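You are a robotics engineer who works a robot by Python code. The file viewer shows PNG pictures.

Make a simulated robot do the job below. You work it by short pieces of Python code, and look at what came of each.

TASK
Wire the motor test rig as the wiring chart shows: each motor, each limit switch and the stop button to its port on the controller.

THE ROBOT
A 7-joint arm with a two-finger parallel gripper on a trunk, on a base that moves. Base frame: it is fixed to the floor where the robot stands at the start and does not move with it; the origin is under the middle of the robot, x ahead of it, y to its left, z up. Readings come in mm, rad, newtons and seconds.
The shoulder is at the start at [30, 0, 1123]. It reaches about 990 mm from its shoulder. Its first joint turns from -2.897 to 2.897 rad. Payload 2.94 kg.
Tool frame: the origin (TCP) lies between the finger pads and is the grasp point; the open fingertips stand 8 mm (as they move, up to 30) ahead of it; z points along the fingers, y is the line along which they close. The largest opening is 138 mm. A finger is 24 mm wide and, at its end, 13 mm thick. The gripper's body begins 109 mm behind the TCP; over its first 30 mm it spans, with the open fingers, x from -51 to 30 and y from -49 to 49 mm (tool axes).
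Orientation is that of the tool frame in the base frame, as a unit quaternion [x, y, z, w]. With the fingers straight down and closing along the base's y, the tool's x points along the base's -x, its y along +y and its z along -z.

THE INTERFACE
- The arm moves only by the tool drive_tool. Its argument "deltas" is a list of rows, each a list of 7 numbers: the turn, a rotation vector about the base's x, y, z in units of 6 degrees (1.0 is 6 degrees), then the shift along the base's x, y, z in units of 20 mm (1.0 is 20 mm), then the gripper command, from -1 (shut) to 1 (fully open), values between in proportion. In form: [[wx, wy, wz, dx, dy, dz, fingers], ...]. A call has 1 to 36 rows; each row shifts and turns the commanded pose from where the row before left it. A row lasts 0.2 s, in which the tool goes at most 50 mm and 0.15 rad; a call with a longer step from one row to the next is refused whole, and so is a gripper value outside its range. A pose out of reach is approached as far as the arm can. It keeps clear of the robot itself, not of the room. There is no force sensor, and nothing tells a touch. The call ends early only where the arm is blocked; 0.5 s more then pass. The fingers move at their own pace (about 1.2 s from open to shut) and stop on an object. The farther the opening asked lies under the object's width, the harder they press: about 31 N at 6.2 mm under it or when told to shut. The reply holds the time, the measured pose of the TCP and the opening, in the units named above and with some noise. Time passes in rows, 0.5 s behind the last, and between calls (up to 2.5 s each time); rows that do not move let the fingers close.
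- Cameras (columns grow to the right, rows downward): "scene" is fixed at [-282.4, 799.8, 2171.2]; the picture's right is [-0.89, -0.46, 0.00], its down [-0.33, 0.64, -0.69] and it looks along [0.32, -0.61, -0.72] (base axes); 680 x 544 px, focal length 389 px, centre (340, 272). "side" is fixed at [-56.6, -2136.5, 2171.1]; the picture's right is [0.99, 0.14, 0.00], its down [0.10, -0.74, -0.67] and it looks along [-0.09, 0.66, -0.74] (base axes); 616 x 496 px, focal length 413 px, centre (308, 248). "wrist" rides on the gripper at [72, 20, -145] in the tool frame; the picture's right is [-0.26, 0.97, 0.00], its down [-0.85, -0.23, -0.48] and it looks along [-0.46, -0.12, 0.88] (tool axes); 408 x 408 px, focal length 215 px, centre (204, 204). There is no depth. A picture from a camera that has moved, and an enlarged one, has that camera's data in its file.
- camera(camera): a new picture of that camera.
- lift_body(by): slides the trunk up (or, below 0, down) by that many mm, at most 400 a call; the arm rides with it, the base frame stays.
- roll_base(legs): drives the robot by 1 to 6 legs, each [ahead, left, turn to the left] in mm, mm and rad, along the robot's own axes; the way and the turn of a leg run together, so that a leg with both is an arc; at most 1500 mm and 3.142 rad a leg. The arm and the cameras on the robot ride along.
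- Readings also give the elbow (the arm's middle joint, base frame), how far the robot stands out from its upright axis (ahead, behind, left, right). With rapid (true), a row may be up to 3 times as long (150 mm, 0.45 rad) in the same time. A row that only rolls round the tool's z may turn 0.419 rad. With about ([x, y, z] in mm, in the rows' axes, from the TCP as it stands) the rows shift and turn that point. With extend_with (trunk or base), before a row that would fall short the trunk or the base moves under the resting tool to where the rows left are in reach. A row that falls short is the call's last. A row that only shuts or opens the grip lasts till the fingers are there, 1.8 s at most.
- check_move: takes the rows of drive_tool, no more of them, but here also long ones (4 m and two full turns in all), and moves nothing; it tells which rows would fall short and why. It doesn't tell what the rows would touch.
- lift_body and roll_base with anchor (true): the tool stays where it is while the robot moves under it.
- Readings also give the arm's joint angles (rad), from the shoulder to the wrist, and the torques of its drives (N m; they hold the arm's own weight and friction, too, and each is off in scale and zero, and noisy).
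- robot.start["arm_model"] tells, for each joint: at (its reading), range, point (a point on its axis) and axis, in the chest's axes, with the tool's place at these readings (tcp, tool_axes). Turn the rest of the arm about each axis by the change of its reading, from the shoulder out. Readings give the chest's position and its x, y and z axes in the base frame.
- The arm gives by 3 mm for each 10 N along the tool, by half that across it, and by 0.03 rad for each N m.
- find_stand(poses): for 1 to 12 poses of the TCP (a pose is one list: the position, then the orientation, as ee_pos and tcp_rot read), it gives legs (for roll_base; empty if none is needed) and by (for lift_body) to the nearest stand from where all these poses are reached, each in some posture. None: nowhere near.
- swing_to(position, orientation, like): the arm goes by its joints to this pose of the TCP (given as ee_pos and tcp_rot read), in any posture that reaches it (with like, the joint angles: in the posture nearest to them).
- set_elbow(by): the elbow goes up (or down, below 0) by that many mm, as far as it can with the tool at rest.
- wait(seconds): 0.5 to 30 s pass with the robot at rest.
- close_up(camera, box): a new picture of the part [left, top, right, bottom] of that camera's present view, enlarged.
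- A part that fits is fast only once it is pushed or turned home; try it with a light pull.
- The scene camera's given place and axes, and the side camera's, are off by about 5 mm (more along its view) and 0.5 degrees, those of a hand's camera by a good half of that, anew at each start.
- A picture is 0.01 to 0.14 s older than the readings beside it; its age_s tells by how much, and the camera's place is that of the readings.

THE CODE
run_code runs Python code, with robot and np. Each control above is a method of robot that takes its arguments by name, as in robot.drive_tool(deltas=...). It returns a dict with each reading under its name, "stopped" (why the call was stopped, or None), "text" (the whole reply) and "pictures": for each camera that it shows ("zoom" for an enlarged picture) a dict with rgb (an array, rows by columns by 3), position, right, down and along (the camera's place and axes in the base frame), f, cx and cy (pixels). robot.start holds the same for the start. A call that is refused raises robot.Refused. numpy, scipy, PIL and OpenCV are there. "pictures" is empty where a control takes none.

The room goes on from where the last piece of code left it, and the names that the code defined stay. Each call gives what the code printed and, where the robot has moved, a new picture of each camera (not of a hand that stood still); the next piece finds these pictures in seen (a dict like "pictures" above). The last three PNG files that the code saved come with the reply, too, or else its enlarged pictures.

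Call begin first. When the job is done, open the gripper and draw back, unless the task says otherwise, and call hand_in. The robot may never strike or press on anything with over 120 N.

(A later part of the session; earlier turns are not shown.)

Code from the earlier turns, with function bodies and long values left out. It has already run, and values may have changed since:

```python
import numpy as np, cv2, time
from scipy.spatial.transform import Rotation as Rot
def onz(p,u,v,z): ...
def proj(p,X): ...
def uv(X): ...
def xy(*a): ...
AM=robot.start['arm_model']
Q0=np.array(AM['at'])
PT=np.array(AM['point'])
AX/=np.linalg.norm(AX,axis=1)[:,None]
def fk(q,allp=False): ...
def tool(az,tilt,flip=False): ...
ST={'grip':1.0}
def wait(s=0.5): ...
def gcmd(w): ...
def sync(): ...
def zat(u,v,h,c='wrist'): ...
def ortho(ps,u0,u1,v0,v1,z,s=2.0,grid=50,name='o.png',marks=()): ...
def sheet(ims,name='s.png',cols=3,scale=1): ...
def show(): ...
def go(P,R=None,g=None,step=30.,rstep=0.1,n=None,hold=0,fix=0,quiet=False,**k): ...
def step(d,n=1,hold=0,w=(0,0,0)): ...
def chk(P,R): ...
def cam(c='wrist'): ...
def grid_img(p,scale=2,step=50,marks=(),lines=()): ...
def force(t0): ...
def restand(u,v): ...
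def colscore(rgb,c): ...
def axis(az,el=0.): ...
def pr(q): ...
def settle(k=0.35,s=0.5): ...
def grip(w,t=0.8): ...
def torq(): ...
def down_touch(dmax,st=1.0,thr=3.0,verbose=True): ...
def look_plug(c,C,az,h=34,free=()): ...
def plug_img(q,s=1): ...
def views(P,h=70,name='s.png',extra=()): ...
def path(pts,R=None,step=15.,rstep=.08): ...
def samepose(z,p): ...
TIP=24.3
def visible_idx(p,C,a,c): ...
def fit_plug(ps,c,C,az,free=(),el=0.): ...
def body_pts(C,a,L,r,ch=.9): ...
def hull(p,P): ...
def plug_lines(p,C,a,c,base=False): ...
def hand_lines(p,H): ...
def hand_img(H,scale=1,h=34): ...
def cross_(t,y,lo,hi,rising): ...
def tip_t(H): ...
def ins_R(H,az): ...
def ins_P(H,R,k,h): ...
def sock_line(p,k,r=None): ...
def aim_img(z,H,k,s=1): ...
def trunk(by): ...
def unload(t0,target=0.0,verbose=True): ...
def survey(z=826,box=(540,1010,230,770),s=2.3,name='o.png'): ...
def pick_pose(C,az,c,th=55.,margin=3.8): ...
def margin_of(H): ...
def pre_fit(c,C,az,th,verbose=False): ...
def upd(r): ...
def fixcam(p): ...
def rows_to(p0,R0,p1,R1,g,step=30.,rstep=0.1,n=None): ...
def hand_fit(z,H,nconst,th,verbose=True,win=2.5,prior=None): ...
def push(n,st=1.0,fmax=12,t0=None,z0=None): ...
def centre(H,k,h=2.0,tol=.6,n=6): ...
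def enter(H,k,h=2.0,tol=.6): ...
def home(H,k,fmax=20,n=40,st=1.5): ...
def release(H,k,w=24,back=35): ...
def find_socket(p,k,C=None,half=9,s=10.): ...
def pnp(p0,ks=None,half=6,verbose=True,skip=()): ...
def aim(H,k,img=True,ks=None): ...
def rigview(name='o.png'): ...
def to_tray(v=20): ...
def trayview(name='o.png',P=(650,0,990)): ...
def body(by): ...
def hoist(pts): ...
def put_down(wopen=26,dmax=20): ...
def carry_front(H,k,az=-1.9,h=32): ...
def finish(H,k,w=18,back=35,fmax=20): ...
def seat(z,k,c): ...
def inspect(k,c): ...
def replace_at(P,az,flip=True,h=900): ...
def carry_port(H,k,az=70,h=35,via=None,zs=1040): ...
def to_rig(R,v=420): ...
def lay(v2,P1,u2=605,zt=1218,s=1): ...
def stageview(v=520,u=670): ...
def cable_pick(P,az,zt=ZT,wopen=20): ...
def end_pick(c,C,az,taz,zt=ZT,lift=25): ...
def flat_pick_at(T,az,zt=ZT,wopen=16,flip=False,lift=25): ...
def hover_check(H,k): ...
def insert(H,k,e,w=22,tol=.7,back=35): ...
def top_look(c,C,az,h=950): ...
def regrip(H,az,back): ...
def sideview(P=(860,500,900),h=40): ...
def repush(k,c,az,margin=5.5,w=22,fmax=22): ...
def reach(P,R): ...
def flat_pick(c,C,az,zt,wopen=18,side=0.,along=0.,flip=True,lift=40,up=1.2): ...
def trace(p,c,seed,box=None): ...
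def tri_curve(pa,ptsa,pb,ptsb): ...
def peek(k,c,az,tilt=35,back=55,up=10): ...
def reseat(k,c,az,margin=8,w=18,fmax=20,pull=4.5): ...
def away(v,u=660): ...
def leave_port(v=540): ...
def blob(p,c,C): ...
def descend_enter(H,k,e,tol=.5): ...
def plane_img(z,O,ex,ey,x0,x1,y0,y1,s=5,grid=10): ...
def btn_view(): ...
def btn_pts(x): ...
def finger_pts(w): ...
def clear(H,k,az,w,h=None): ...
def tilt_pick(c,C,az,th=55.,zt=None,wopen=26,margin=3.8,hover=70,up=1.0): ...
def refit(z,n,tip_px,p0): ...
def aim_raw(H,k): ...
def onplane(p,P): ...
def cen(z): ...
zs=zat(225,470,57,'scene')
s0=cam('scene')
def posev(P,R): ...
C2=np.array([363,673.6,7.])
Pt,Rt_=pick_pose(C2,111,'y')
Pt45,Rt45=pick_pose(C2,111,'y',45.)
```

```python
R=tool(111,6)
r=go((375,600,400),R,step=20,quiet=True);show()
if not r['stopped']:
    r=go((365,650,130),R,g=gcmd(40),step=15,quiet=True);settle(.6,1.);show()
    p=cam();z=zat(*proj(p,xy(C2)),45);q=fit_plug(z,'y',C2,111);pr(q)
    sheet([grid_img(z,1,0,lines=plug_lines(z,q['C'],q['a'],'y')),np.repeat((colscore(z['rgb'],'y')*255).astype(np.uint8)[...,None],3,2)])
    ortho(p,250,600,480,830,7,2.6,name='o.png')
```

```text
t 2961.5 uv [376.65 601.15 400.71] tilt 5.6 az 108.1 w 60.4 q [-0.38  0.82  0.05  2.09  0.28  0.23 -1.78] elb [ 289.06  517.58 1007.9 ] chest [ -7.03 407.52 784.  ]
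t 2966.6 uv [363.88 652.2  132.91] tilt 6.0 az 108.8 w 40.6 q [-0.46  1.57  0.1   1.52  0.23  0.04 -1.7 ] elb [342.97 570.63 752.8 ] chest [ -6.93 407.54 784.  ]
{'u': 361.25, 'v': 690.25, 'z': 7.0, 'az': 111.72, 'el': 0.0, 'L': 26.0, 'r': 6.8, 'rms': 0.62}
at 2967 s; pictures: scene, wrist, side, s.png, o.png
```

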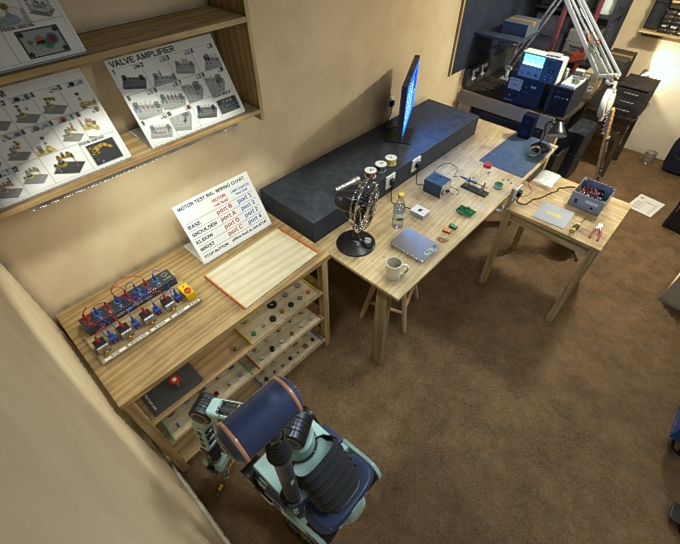

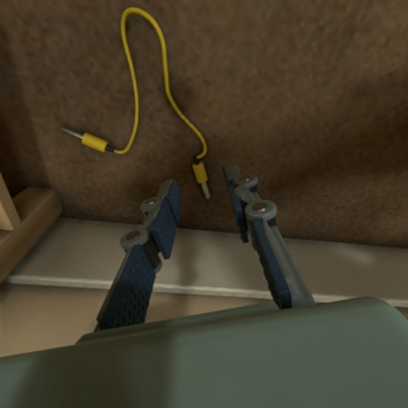

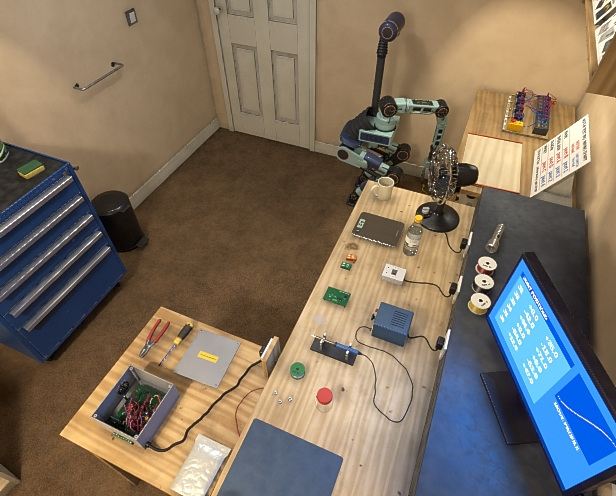

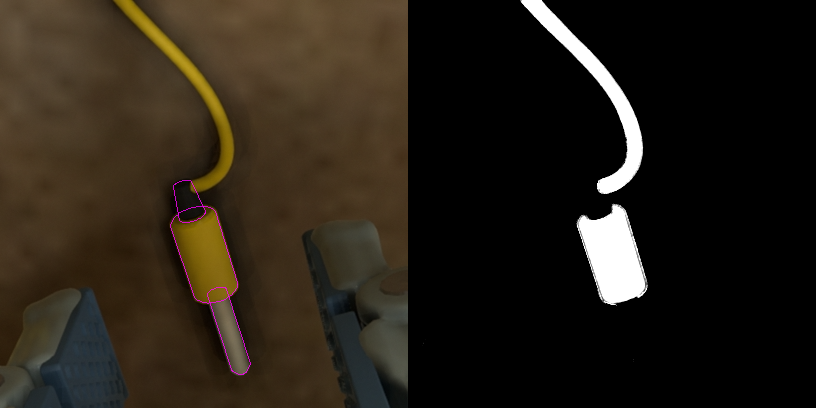

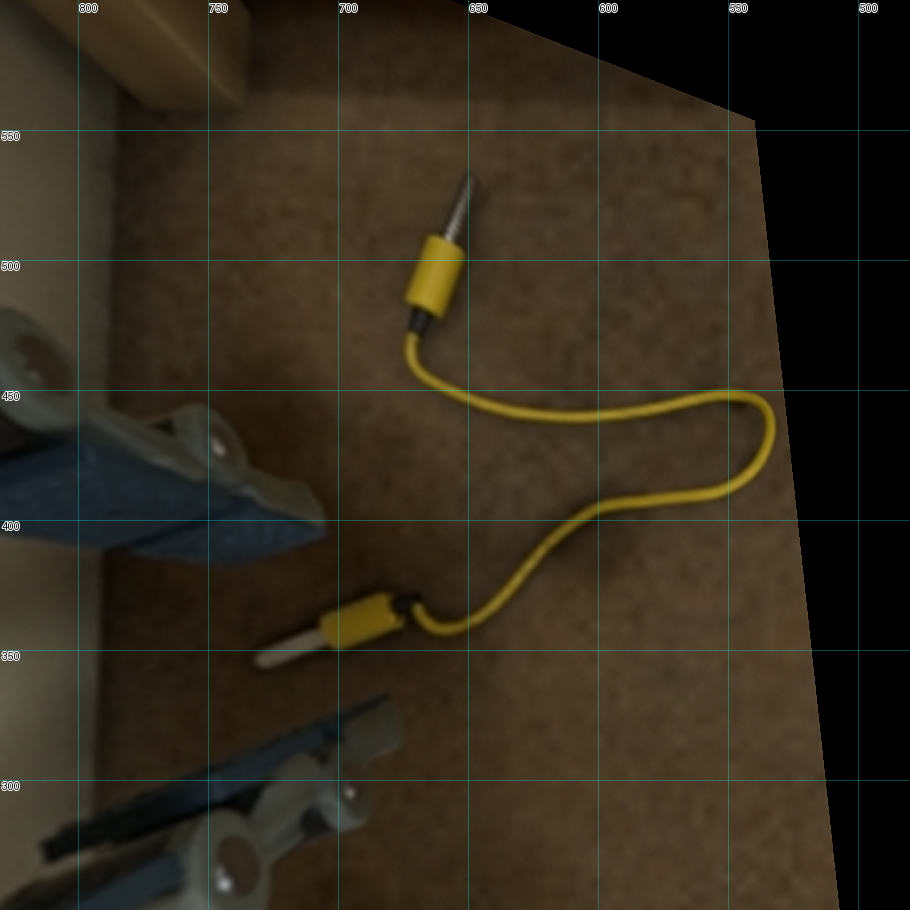

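```python
R=tool(q['az'],7);zt=uv(R[:,2]);C=q['C'].copy();T=C+[0,0,-7+1.5]-zt*TIP
r=go(T+[0,0,50],R,g=gcmd(30),step=12,quiet=True);settle(.6,1.);show()
q=look_plug('y',C,q['az'],42);pr(q);ims=[plug_img(q)]
assert q['rms']<.9
T=q['C']+[0,0,-7+1.5]-zt*TIP;go(T+[0,0,22],g=gcmd(24),step=10,quiet=True);settle(.6,1.)
q2=look_plug('y',q['C'],q['az'],42);pr(q2);ims.append(plug_img(q2));tcp=uv(q2['im']['tcp'])
if q2['rms']<.9: T=q2['C']+[0,0,-7+1.5]-zt*TIP
step([T[0]-tcp[0],T[1]-tcp[1],0]);t0=torq();step([0,0,T[2]+8-tcp[2]],n=3);wait(.6);f=force(t0);print(f);hit=True
if f[2]>-4: hit,f=down_touch(16,1.25,thr=4.5)
print(hit,uv(ST['p']),T);ims.append(zat(200,190,51));sheet(ims);show()
```

```text
t 2969.2 uv [365.24 685.47  75.22] tilt 7.1 az 110.8 w 30.4 q [-0.52  1.75  0.1   1.25  0.22  0.12 -1.66] elb [324.52 585.33 684.3 ] chest [ -6.93 407.54 784.  ]
{'u': 360.68, 'v': 690.55, 'z': 7.0, 'az': 112.1, 'el': 0.0, 'L': 26.0, 'r': 6.8, 'rms': 0.6}
{'u': 362.0, 'v': 690.21, 'z': 7.0, 'az': 111.73, 'el': 0.0, 'L': 26.0, 'r': 6.8, 'rms': 0.5}
[ 0.14 -0.15  0.27]
 touch [(32.0, 33.0, -0.9), (30.8, 31.1, -0.7), (29.5, 30.3, -0.5), (28.3, 30.0, -3.3), (27.0, 29.9, -8.0)]
True [361.88 687.44  29.92] [363.1  687.46  25.62]
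t 2977.9 uv [361.88 687.44  29.92] tilt 7.1 az 110.8 w 24.4 q [-0.54  1.9   0.09  1.06  0.21  0.17 -1.64] elb [302.77 582.99 636.6 ] chest [ -7.2  407.38 784.  ]
at 2978 s; pictures: scene, wrist, side, s.png
```

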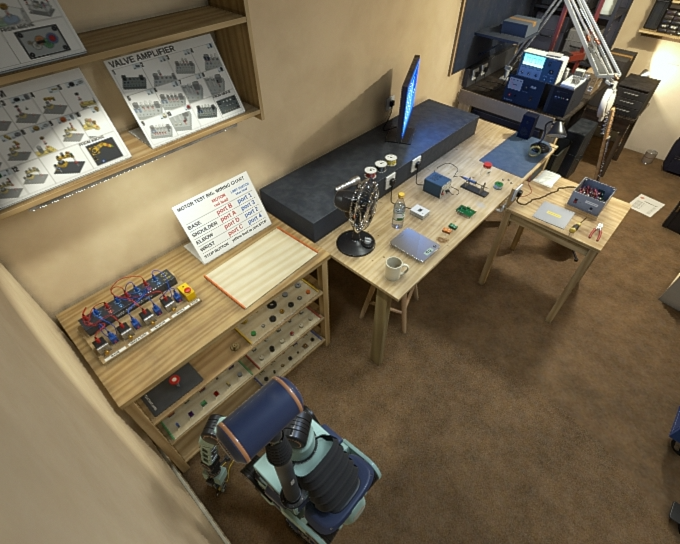

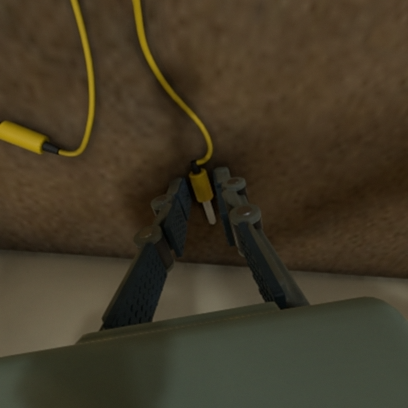

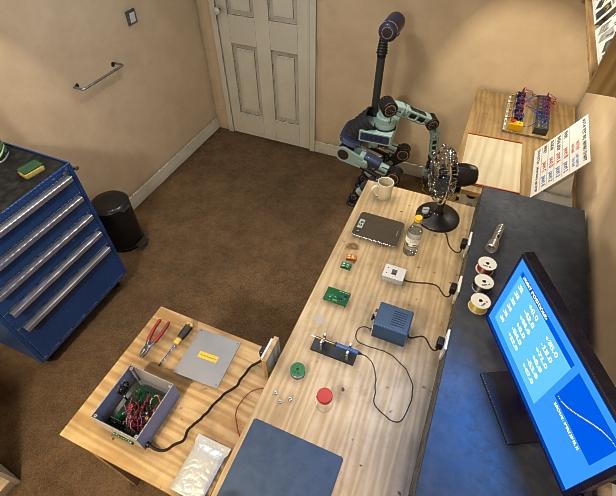

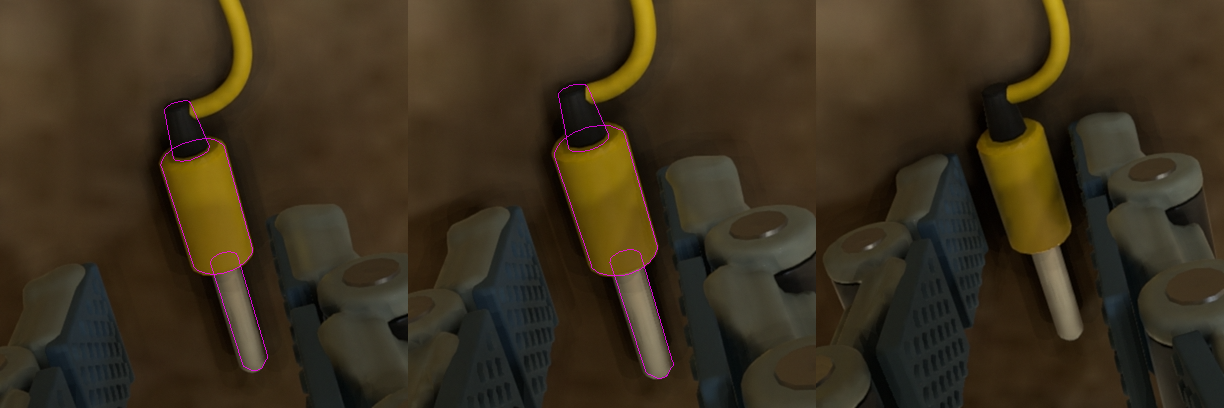

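```python
step((0,0,2.2));wait(.5);step(-axis(111.7)*2);wait(.5);print(uv(ST['p']));w=grip(0,1.2);i0=zat(200,190,51)
step((0,0,25),n=5);wait(.6);print(w,ST['r']['gripper_width']);sheet([i0,zat(200,190,51)])
```

```text
[362.33 686.42  30.22]
13.5 13.5
at 2984 s; pictures: scene, wrist, side, s.png
```

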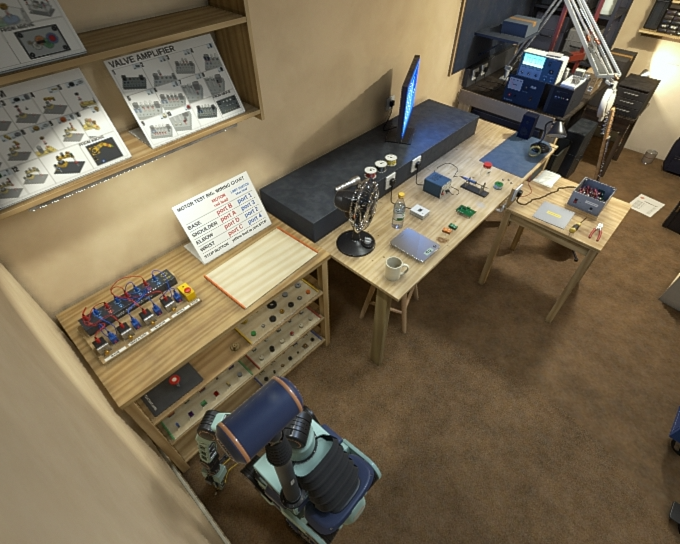

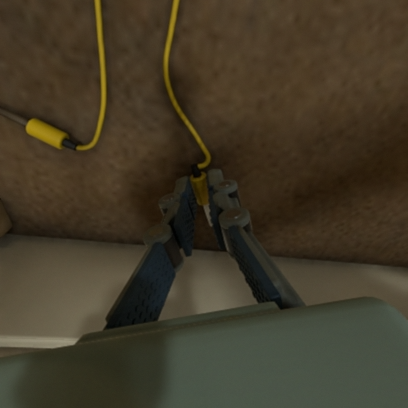

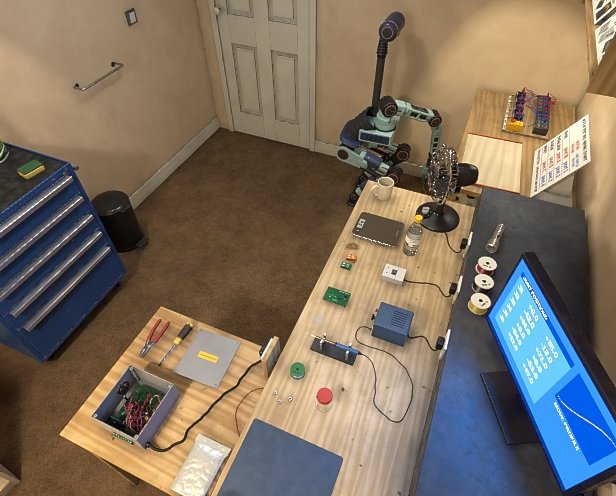

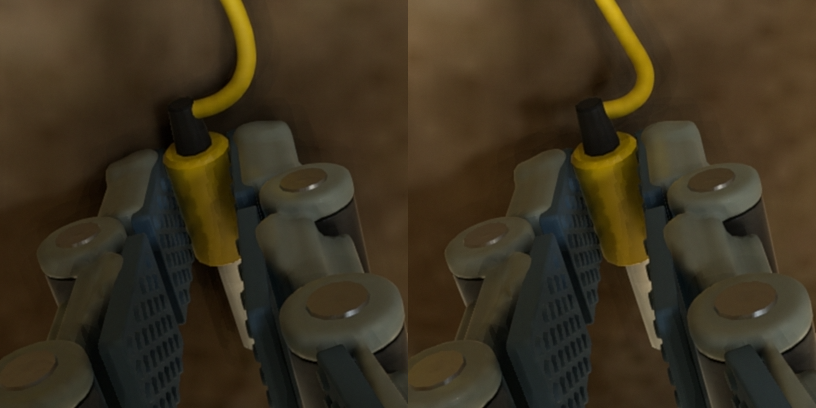

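```python
r=path([(375,660,150),(395,610,400),((400,500,760),tool(111,0))],step=12,rstep=.06);wait(1.);print(ST['r']['gripper_width'])
if not r['stopped'] and ST['r']['gripper_width']>12:
    sync();body(1123-ST['r']['chest position'][2]);go((400,450,1290),step=12,quiet=True);wait(1.5);show();views((400,450,1080),95)
```

```text
13.5
t 3010.5 uv [ 397.47  448.98 1290.  ] tilt 0.4 az -84.0 w 13.5 q [-0.23  0.   -0.12  1.44 -0.01  1.7  -1.83] elb [  56.06  412.48 1485.6 ] chest [  -7.12  408.32 1122.5 ]
at 3010 s; pictures: scene, wrist, side, s.png
```

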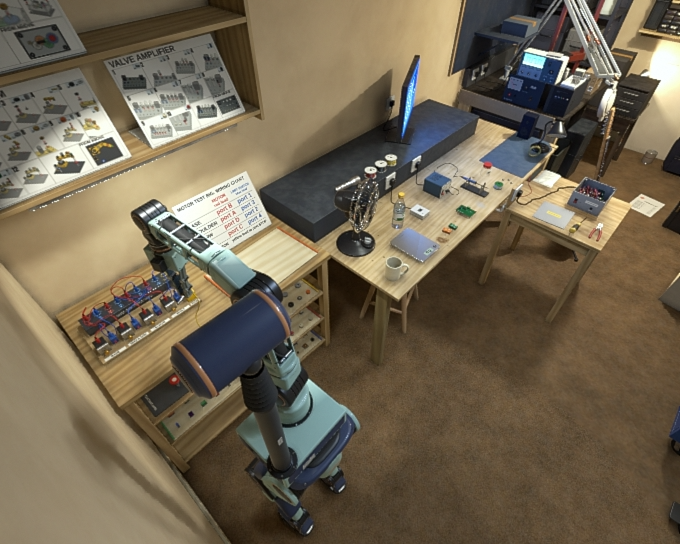

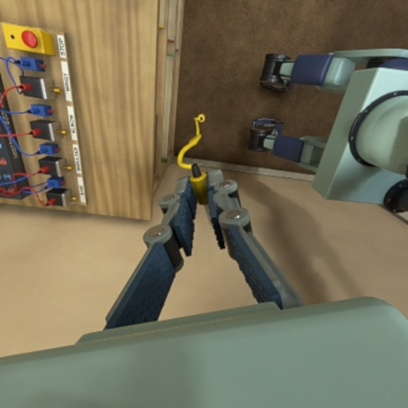

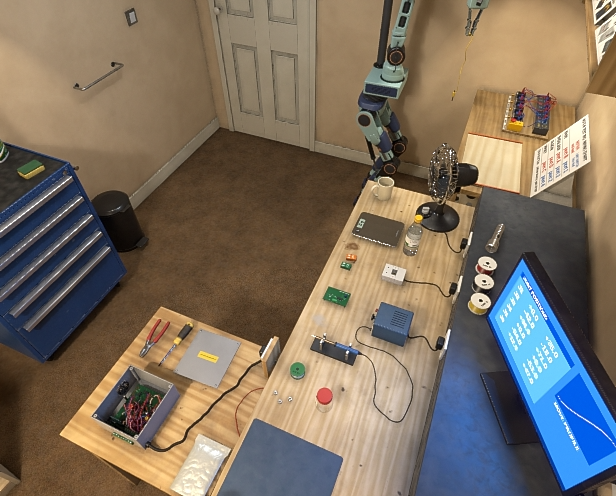

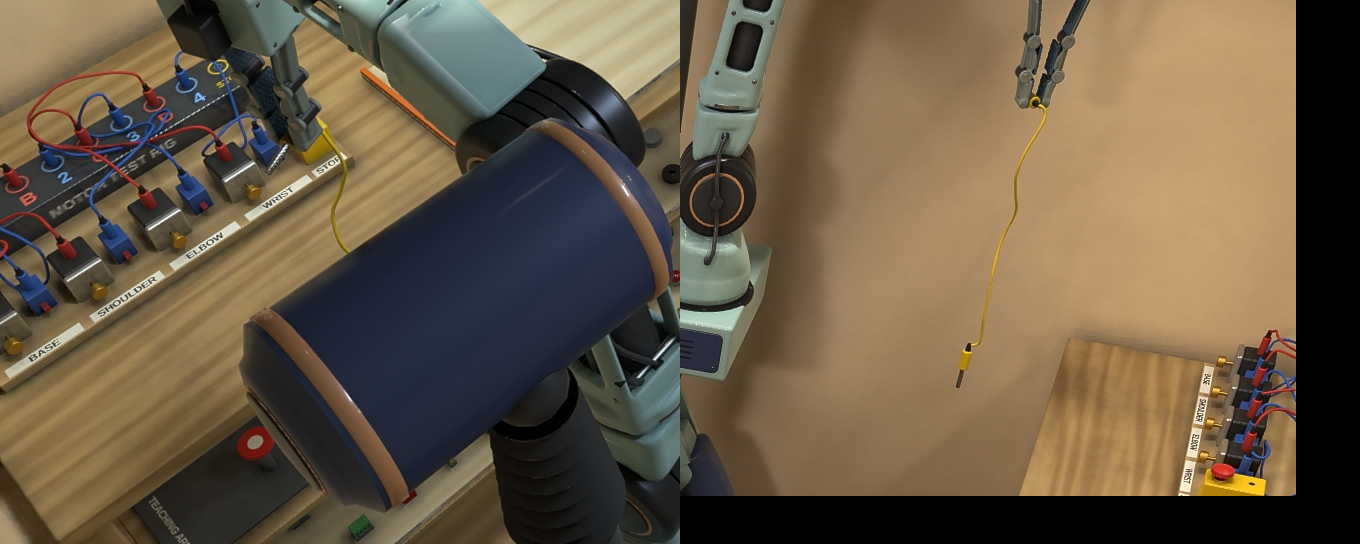

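```python
go((410,410,1290),tool(90,7),step=10,rstep=.05,quiet=True);wait(1.)
restand(0,150);wait(1.);restand(200,150);settle(.7)
go((745,-50,1280),step=12,quiet=True);wait(3.)
p=cam();za=zat(*proj(p,xy(745,-70,880)),50);zb=sideview((745,-70,900),35);sheet([za,zb]);print(ST['r']['gripper_width'])
```

```text
stand drift [0. 0. 0.]
t 3019.1 uv [ 414.7   147.04 1291.02] tilt 7.3 az 88.4 w 13.5 q [-0.12  0.03 -0.22  1.41  0.13  1.71 -1.65] elb [  73.63  144.79 1483.9 ] chest [  -1.1  146.8 1123.4]
stand drift [-1.83  1.21 -0.3 ]
t 3025.1 uv [ 608.11  154.91 1290.52] tilt 7.3 az 88.4 w 13.5 q [-0.12  0.03 -0.22  1.42  0.13  1.71 -1.65] elb [ 268.53  151.58 1482.4 ] chest [ 194.23  152.66 1122.8 ]
13.5
at 3035 s; pictures: scene, wrist, side, s.png
```

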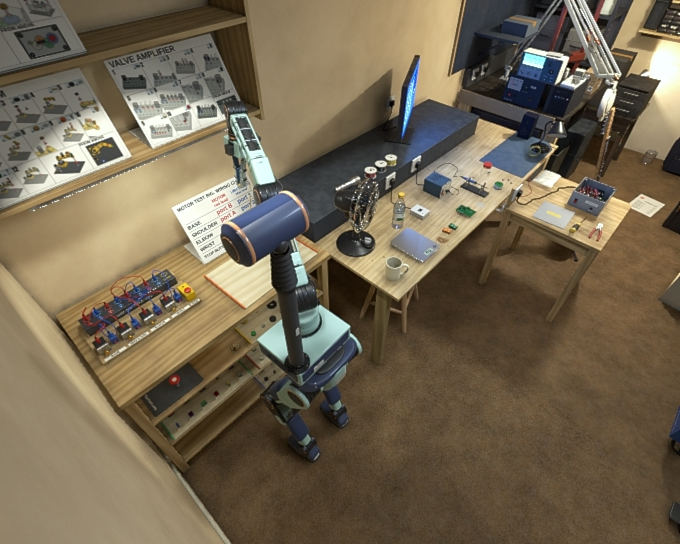

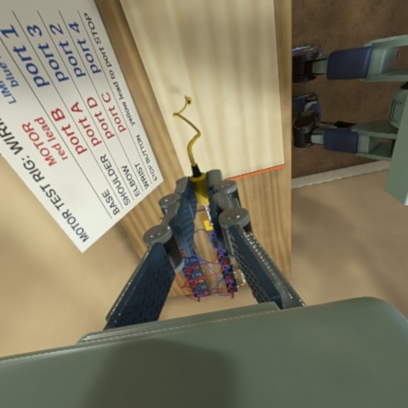

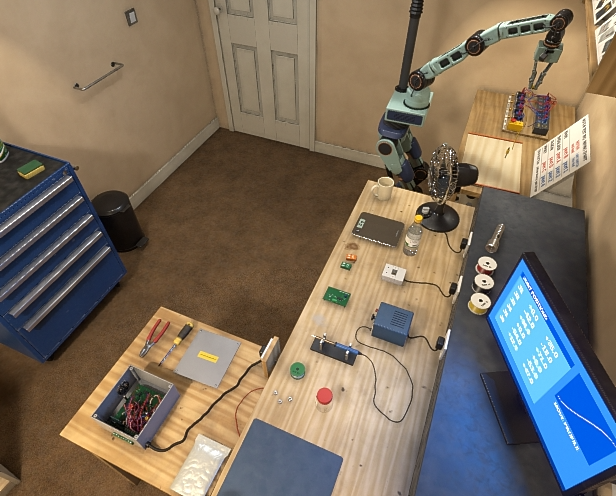

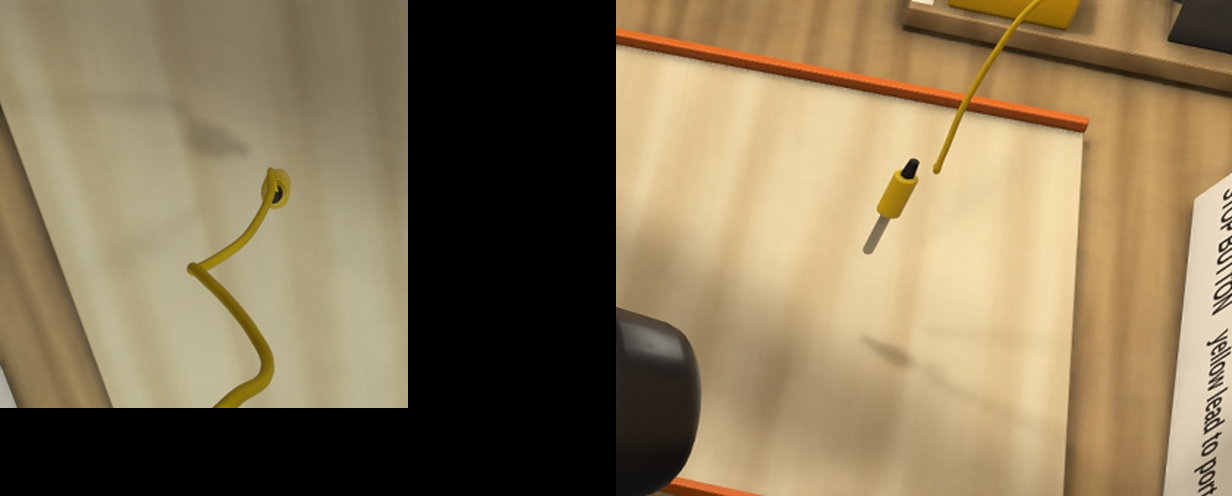

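```python
ims=[]
for i in range(6):
    wait(.5+.1*i);ims.append(sideview((745,-70,920),22))
sheet(ims,cols=3,scale=.7)
```

```text
at 3044 s; pictures: scene, wrist, side, s.png
```

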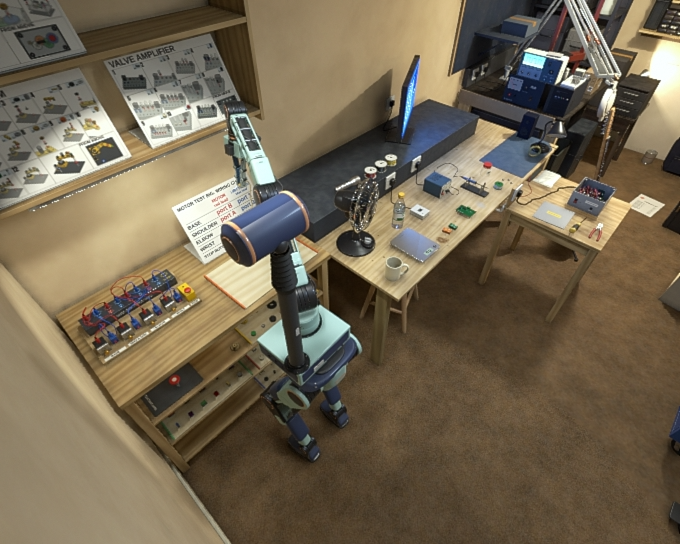

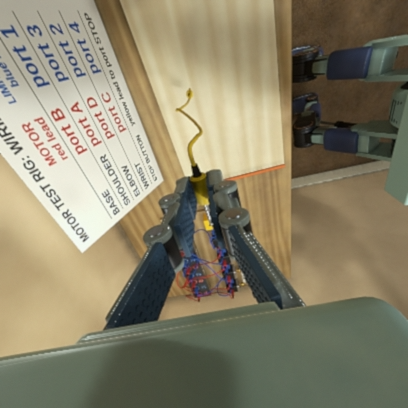

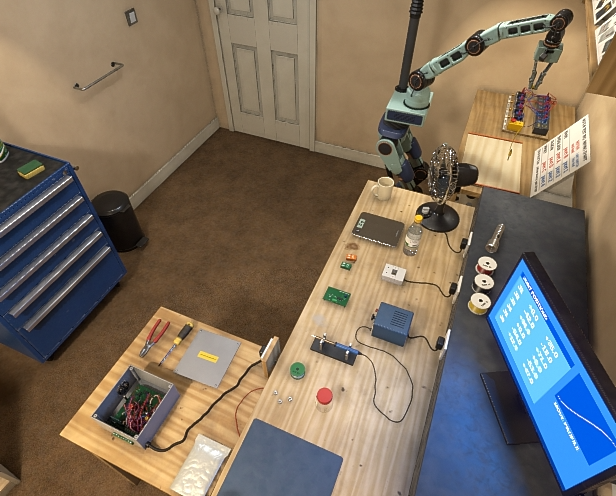

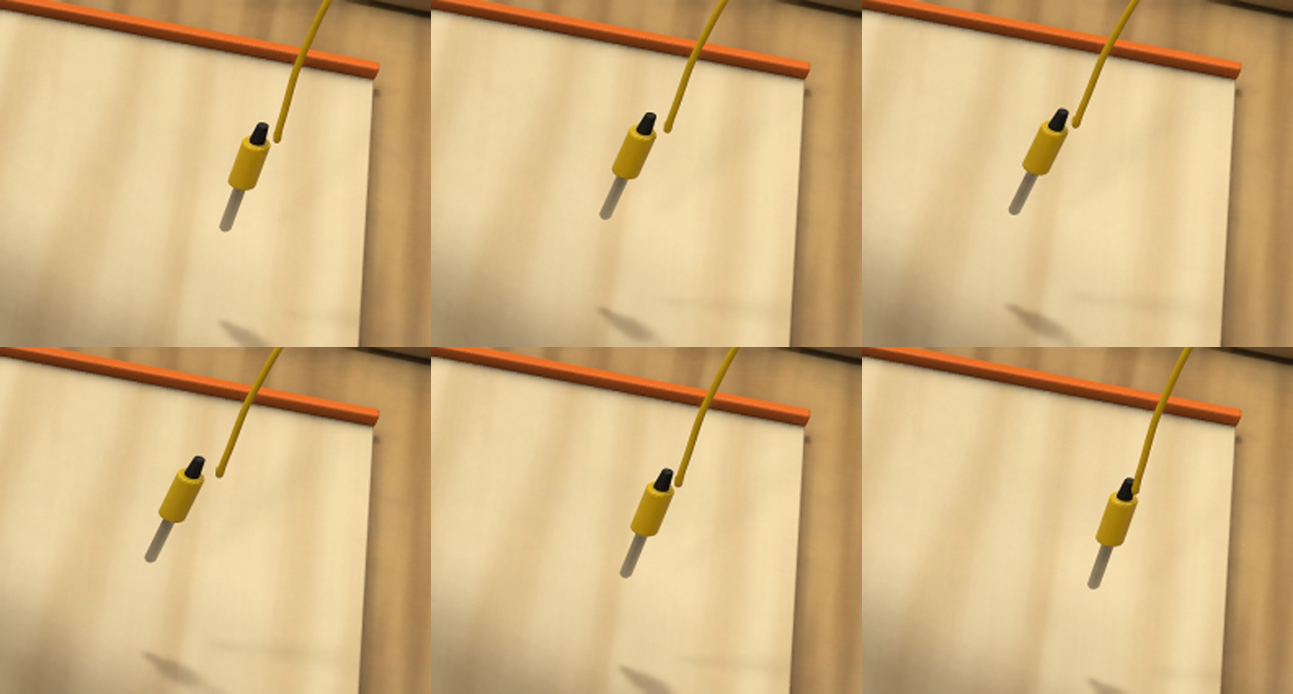

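```python
wait(4.)
path([(745,-50,1225),(745,-40,1200),(745,-10,1170),(742,30,1120),(738,70,1030)],step=8);wait(1.)
ims=[sideview((745,-50,860),30)];p=cam();ims.append(zat(*proj(p,xy(745,-70,840)),50));sheet(ims);show()
```

```text
err [-7.6  11.21  0.12]
t 3060.6 uv [ 730.43   81.11 1029.92] tilt 6.9 az 86.0 w 13.5 q [ 0.37  0.46  0.2   1.59  0.03  1.11 -1.76] elb [ 402.46   93.23 1429.8 ] chest [ 193.86  154.22 1122.  ]
at 3061 s; pictures: scene, wrist, side, s.png
```

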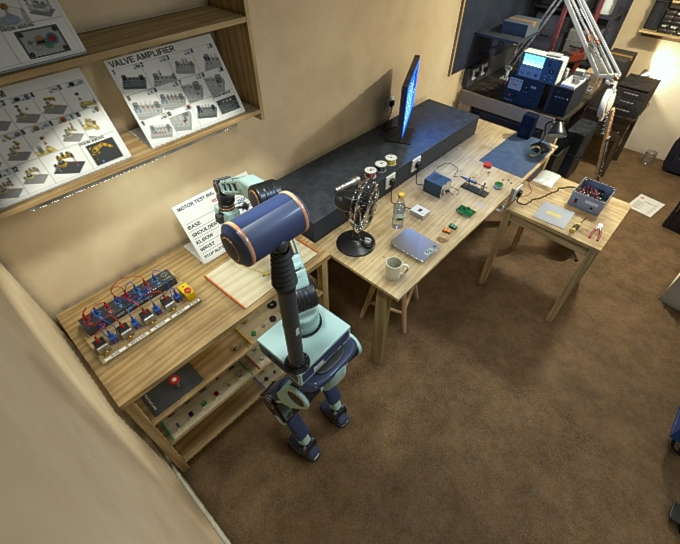

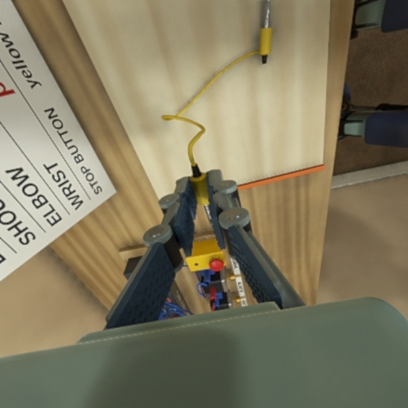

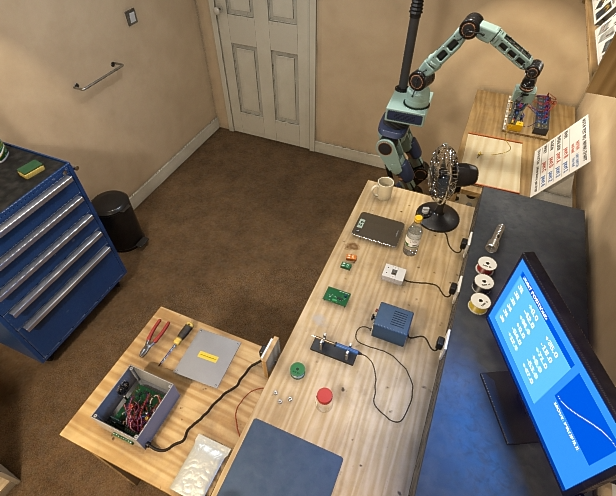

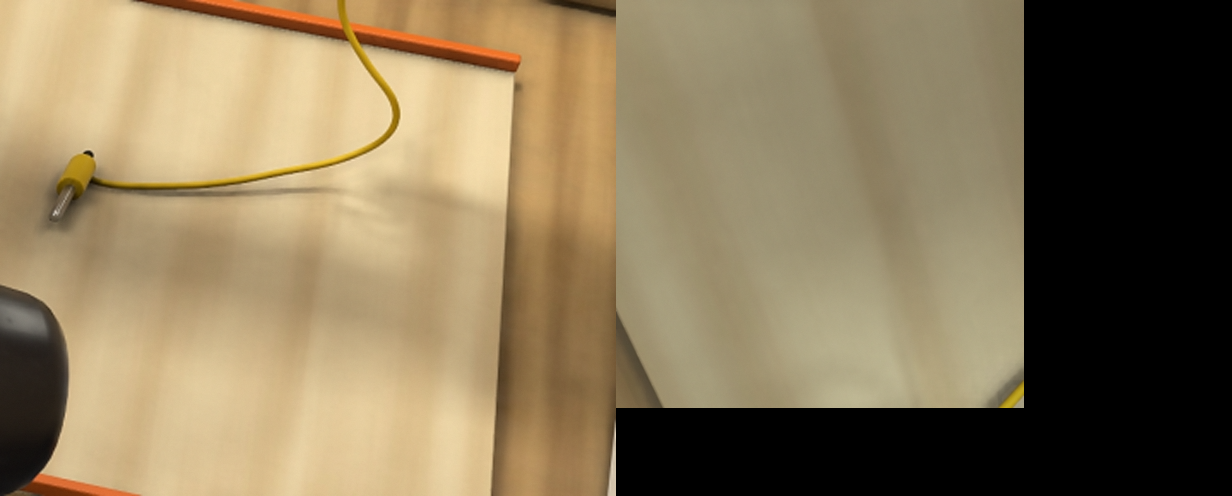

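```python
ims=[]
for i in range(3):
    p=cam();z=zat(262,40,40);ims.append(z);b=cen(z);print(ST['r']['t'],[uv(onz(z,*c,840.3)).round(1) for c in b[0]]);wait(1.)
sheet(ims)
```

```text
3060.6 [array([633.8,   5.6, 840.3])]
3061.6 [array([633.8,   5.6, 840.3])]
3062.6 [array([633.8,   5.6, 840.3])]
at 3064 s; pictures: scene, wrist, side, s.png
```

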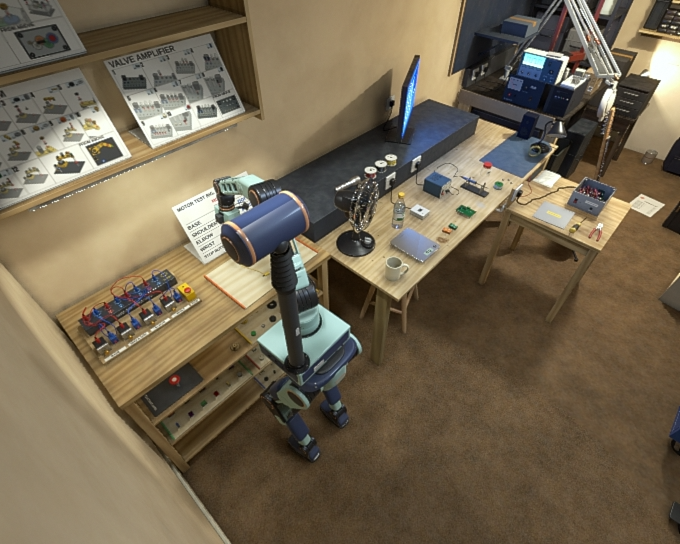

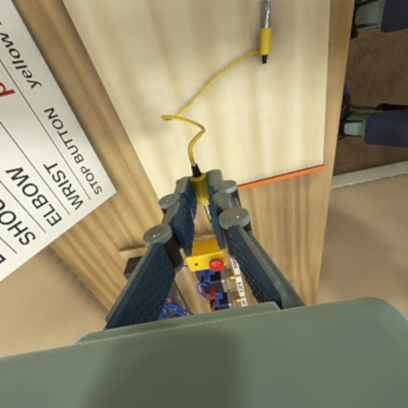

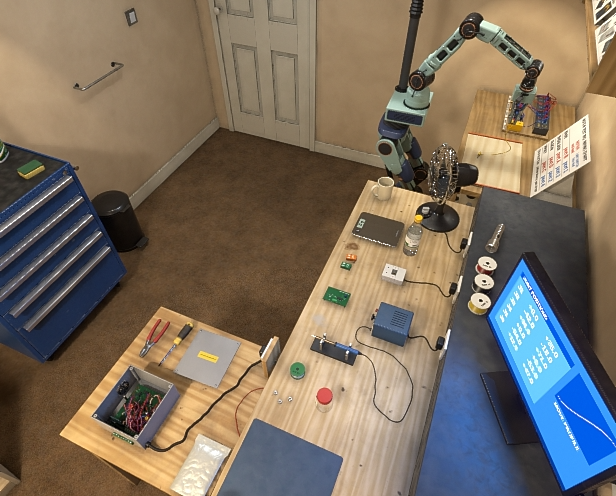

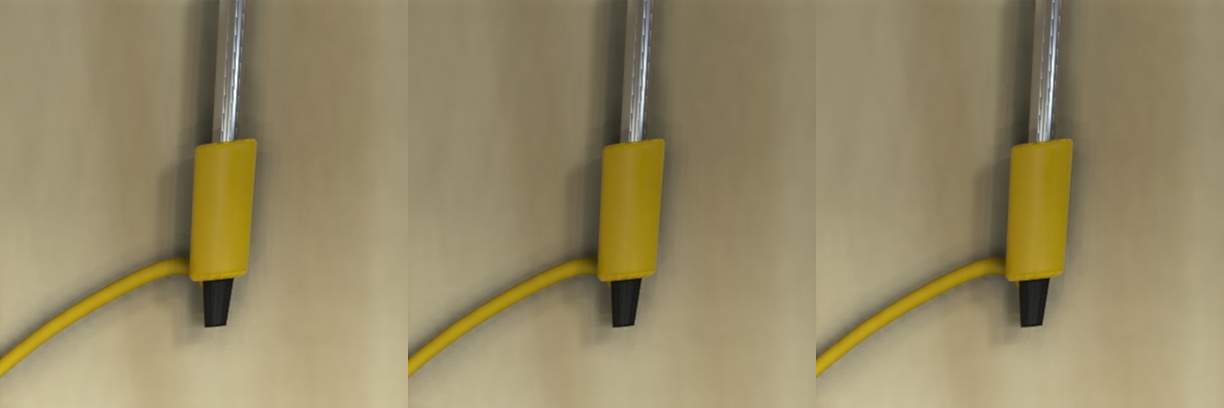

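```python
sync();go((720,20,1120),tool(90,7),step=8,quiet=True);body(100)
go((760,-60,1270),step=8,quiet=True);go((775,-120,1270),step=6,quiet=True);wait(8.);show()
i0=sideview((775,-140,900),25)
path([(775,-120,1222),(775,-105,1205),(775,-50,1190),(775,20,1150)],step=6);wait(1.)
i1=sideview((760,-100,870),35);p=cam();sheet([i0,i1]);show()
```

```text
t 3084.1 uv [ 775.88 -120.22 1269.42] tilt 7.5 az 88.6 w 13.5 q [ 0.56  0.88  0.17  0.47 -0.01  1.85 -2.01] elb [ 479.51   -0.27 1427.2 ] chest [ 193.44  153.39 1223.2 ]
t 3092.7 uv [ 776.37   20.38 1150.52] tilt 7.5 az 88.6 w 13.5 q [ 0.43  0.62  0.21  1.28  0.01  1.28 -1.82] elb [ 444.66   64.38 1496.2 ] chest [ 193.44  153.39 1223.2 ]
at 3093 s; pictures: scene, wrist, side, s.png
```

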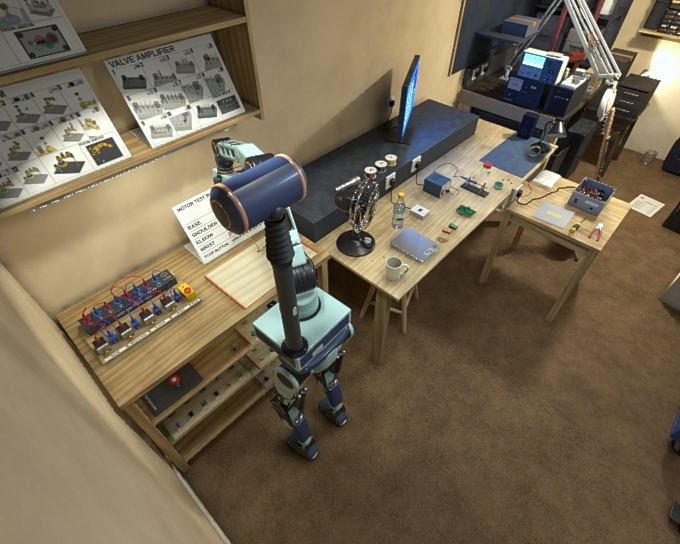

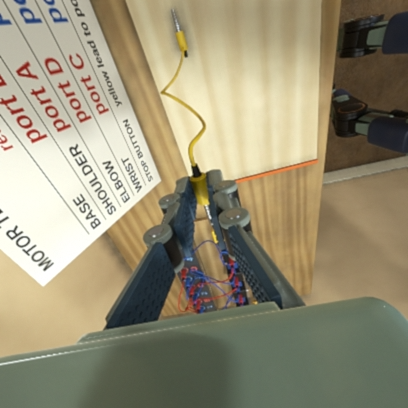

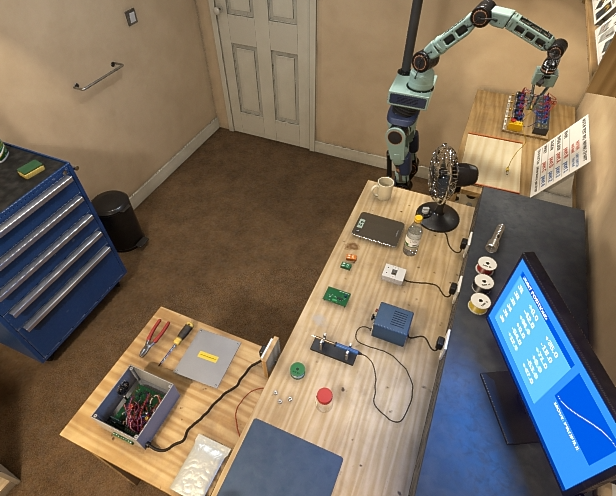

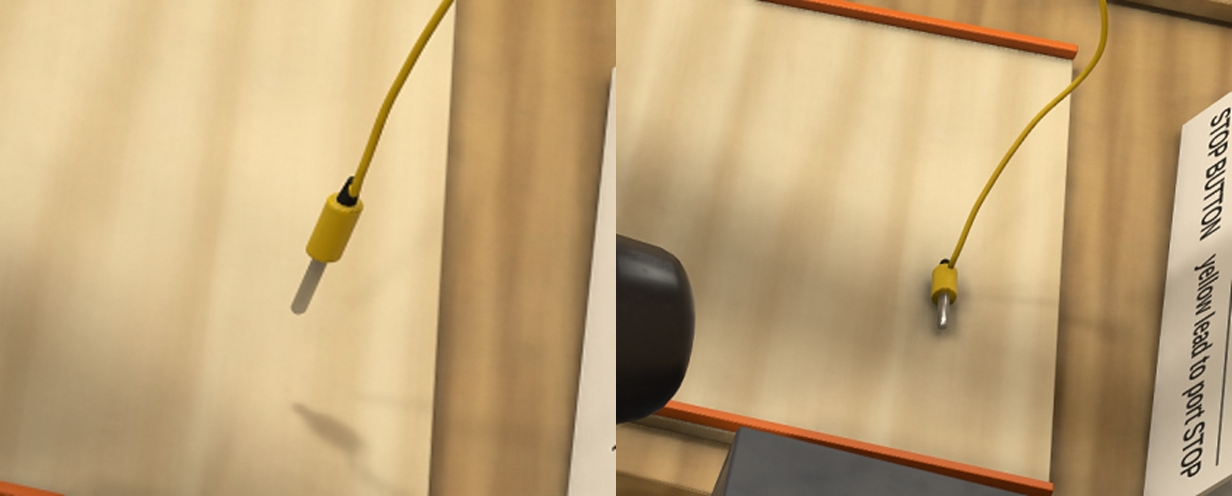

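```python
path([(770,70,1090),(765,100,1020)],step=6);trunk(1040-ST['r']['chest position'][2])
path([(760,122,930),(758,125,872)],step=8);settle(.6,1.)
hit,f=down_touch(20,1.5,thr=3.5,verbose=False);print(hit,uv(ST['p']));step((0,0,1.5));wait(1.)
p=cam();sheet([sideview((740,0,850),45),zat(200,170,51)])
```

```text
True [758.19 125.64 858.62]
at 3121 s; pictures: scene, wrist, side, s.png
```

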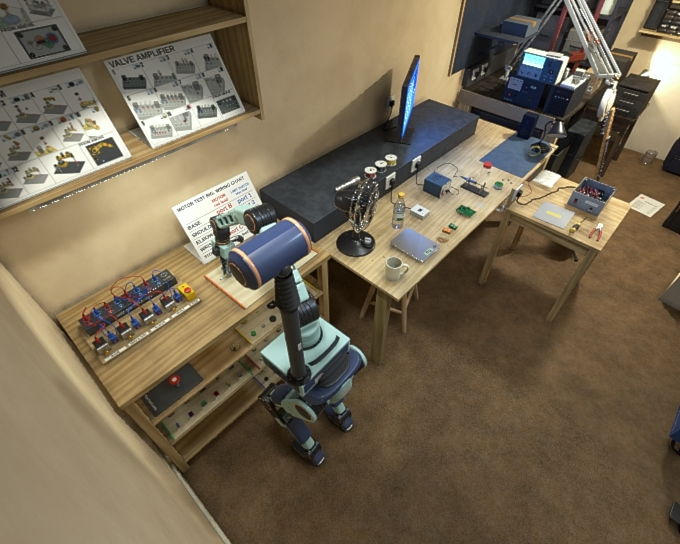

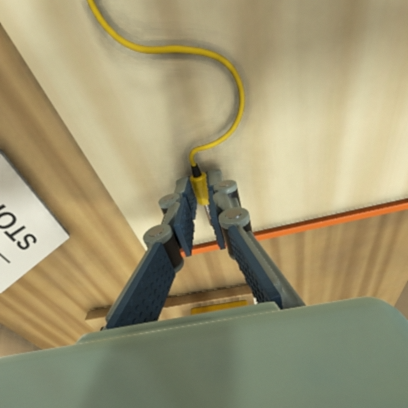

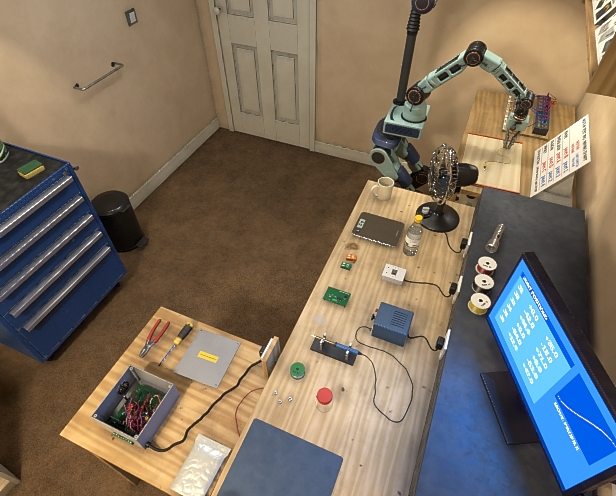

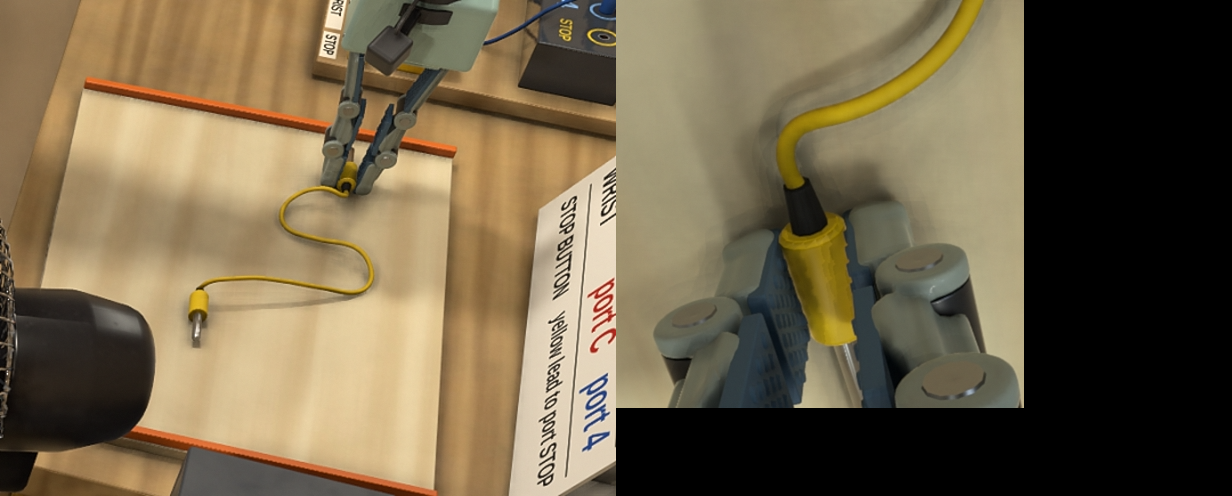

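```python
ims=[]
for w in (18,26,40):
    grip(w,2.0);ims.append(zat(200,170,60))
ims.append(sideview((740,0,850),45));sheet(ims,cols=3,scale=.75)
```

```text
at 3129 s; pictures: scene, wrist, side, s.png
```

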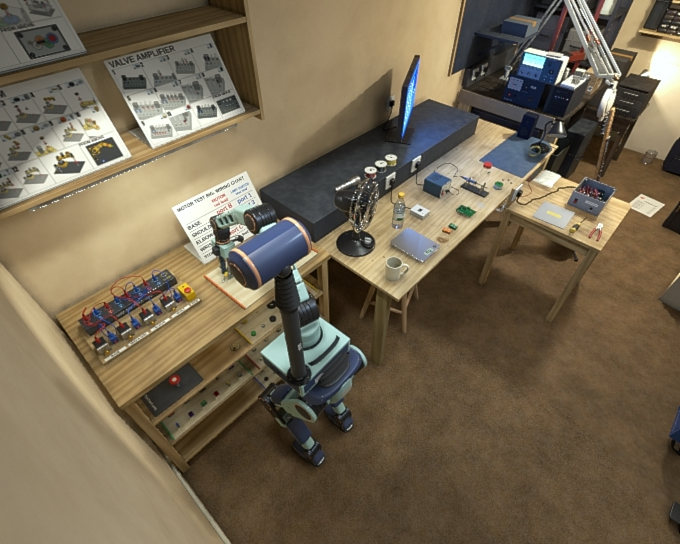

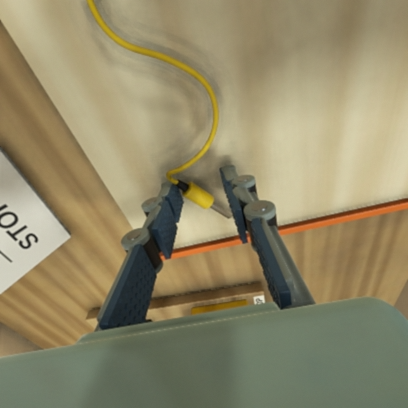

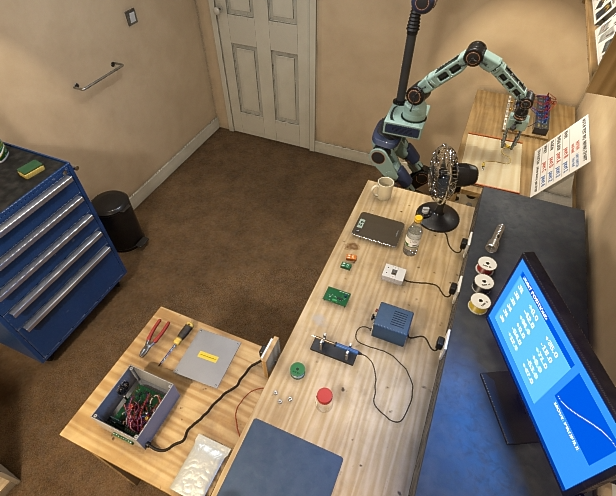

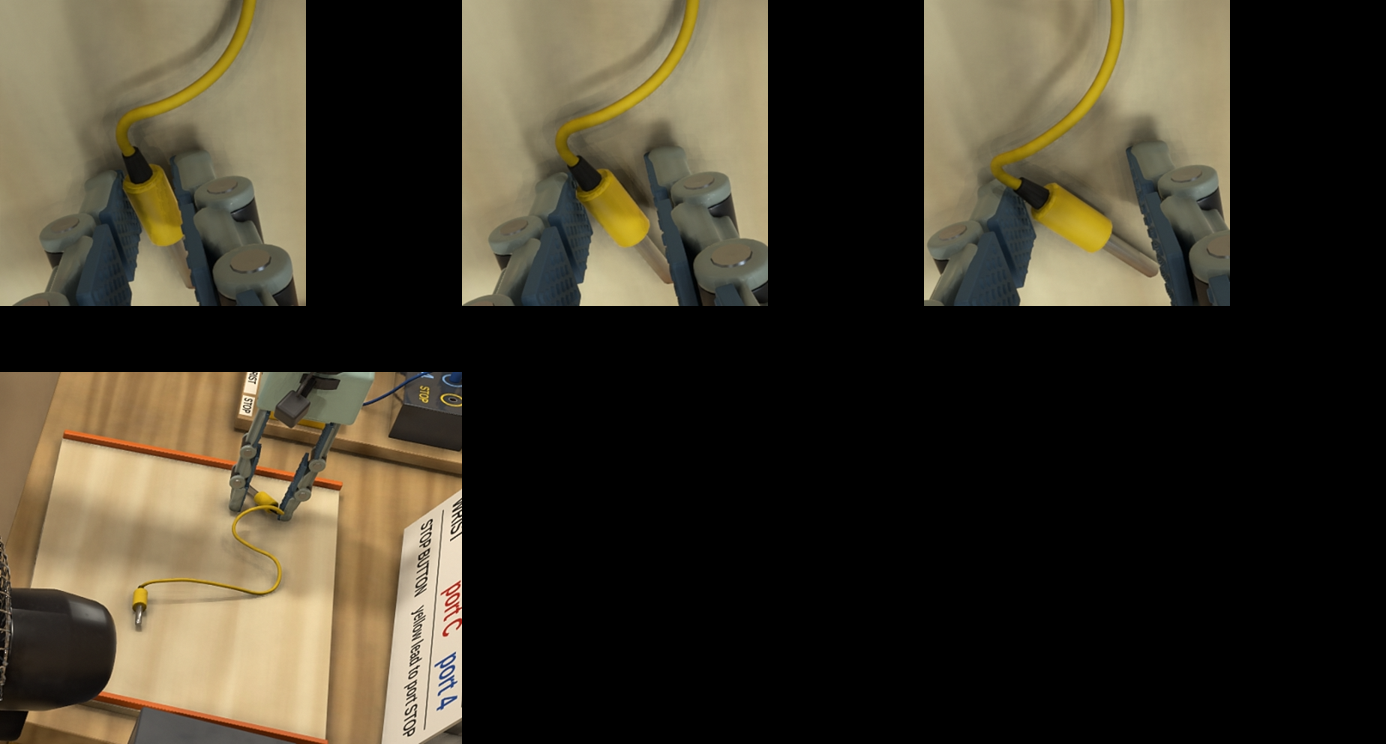

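```python
grip(55,1.5);grip(75,2.);i0=sideview((740,0,850),45);step((0,0,40),n=5);wait(1.5);step((0,0,60),n=5);sync()
go((740,30,1010),tool(0,0),g=1.,step=20,quiet=True);settle(s=1.);p=survey(840,(520,900,-260,230),2.4);sheet([i0,sideview((740,0,850),45)])
```

```text
at 3143 s; pictures: scene, wrist, side, o.png, s.png
```

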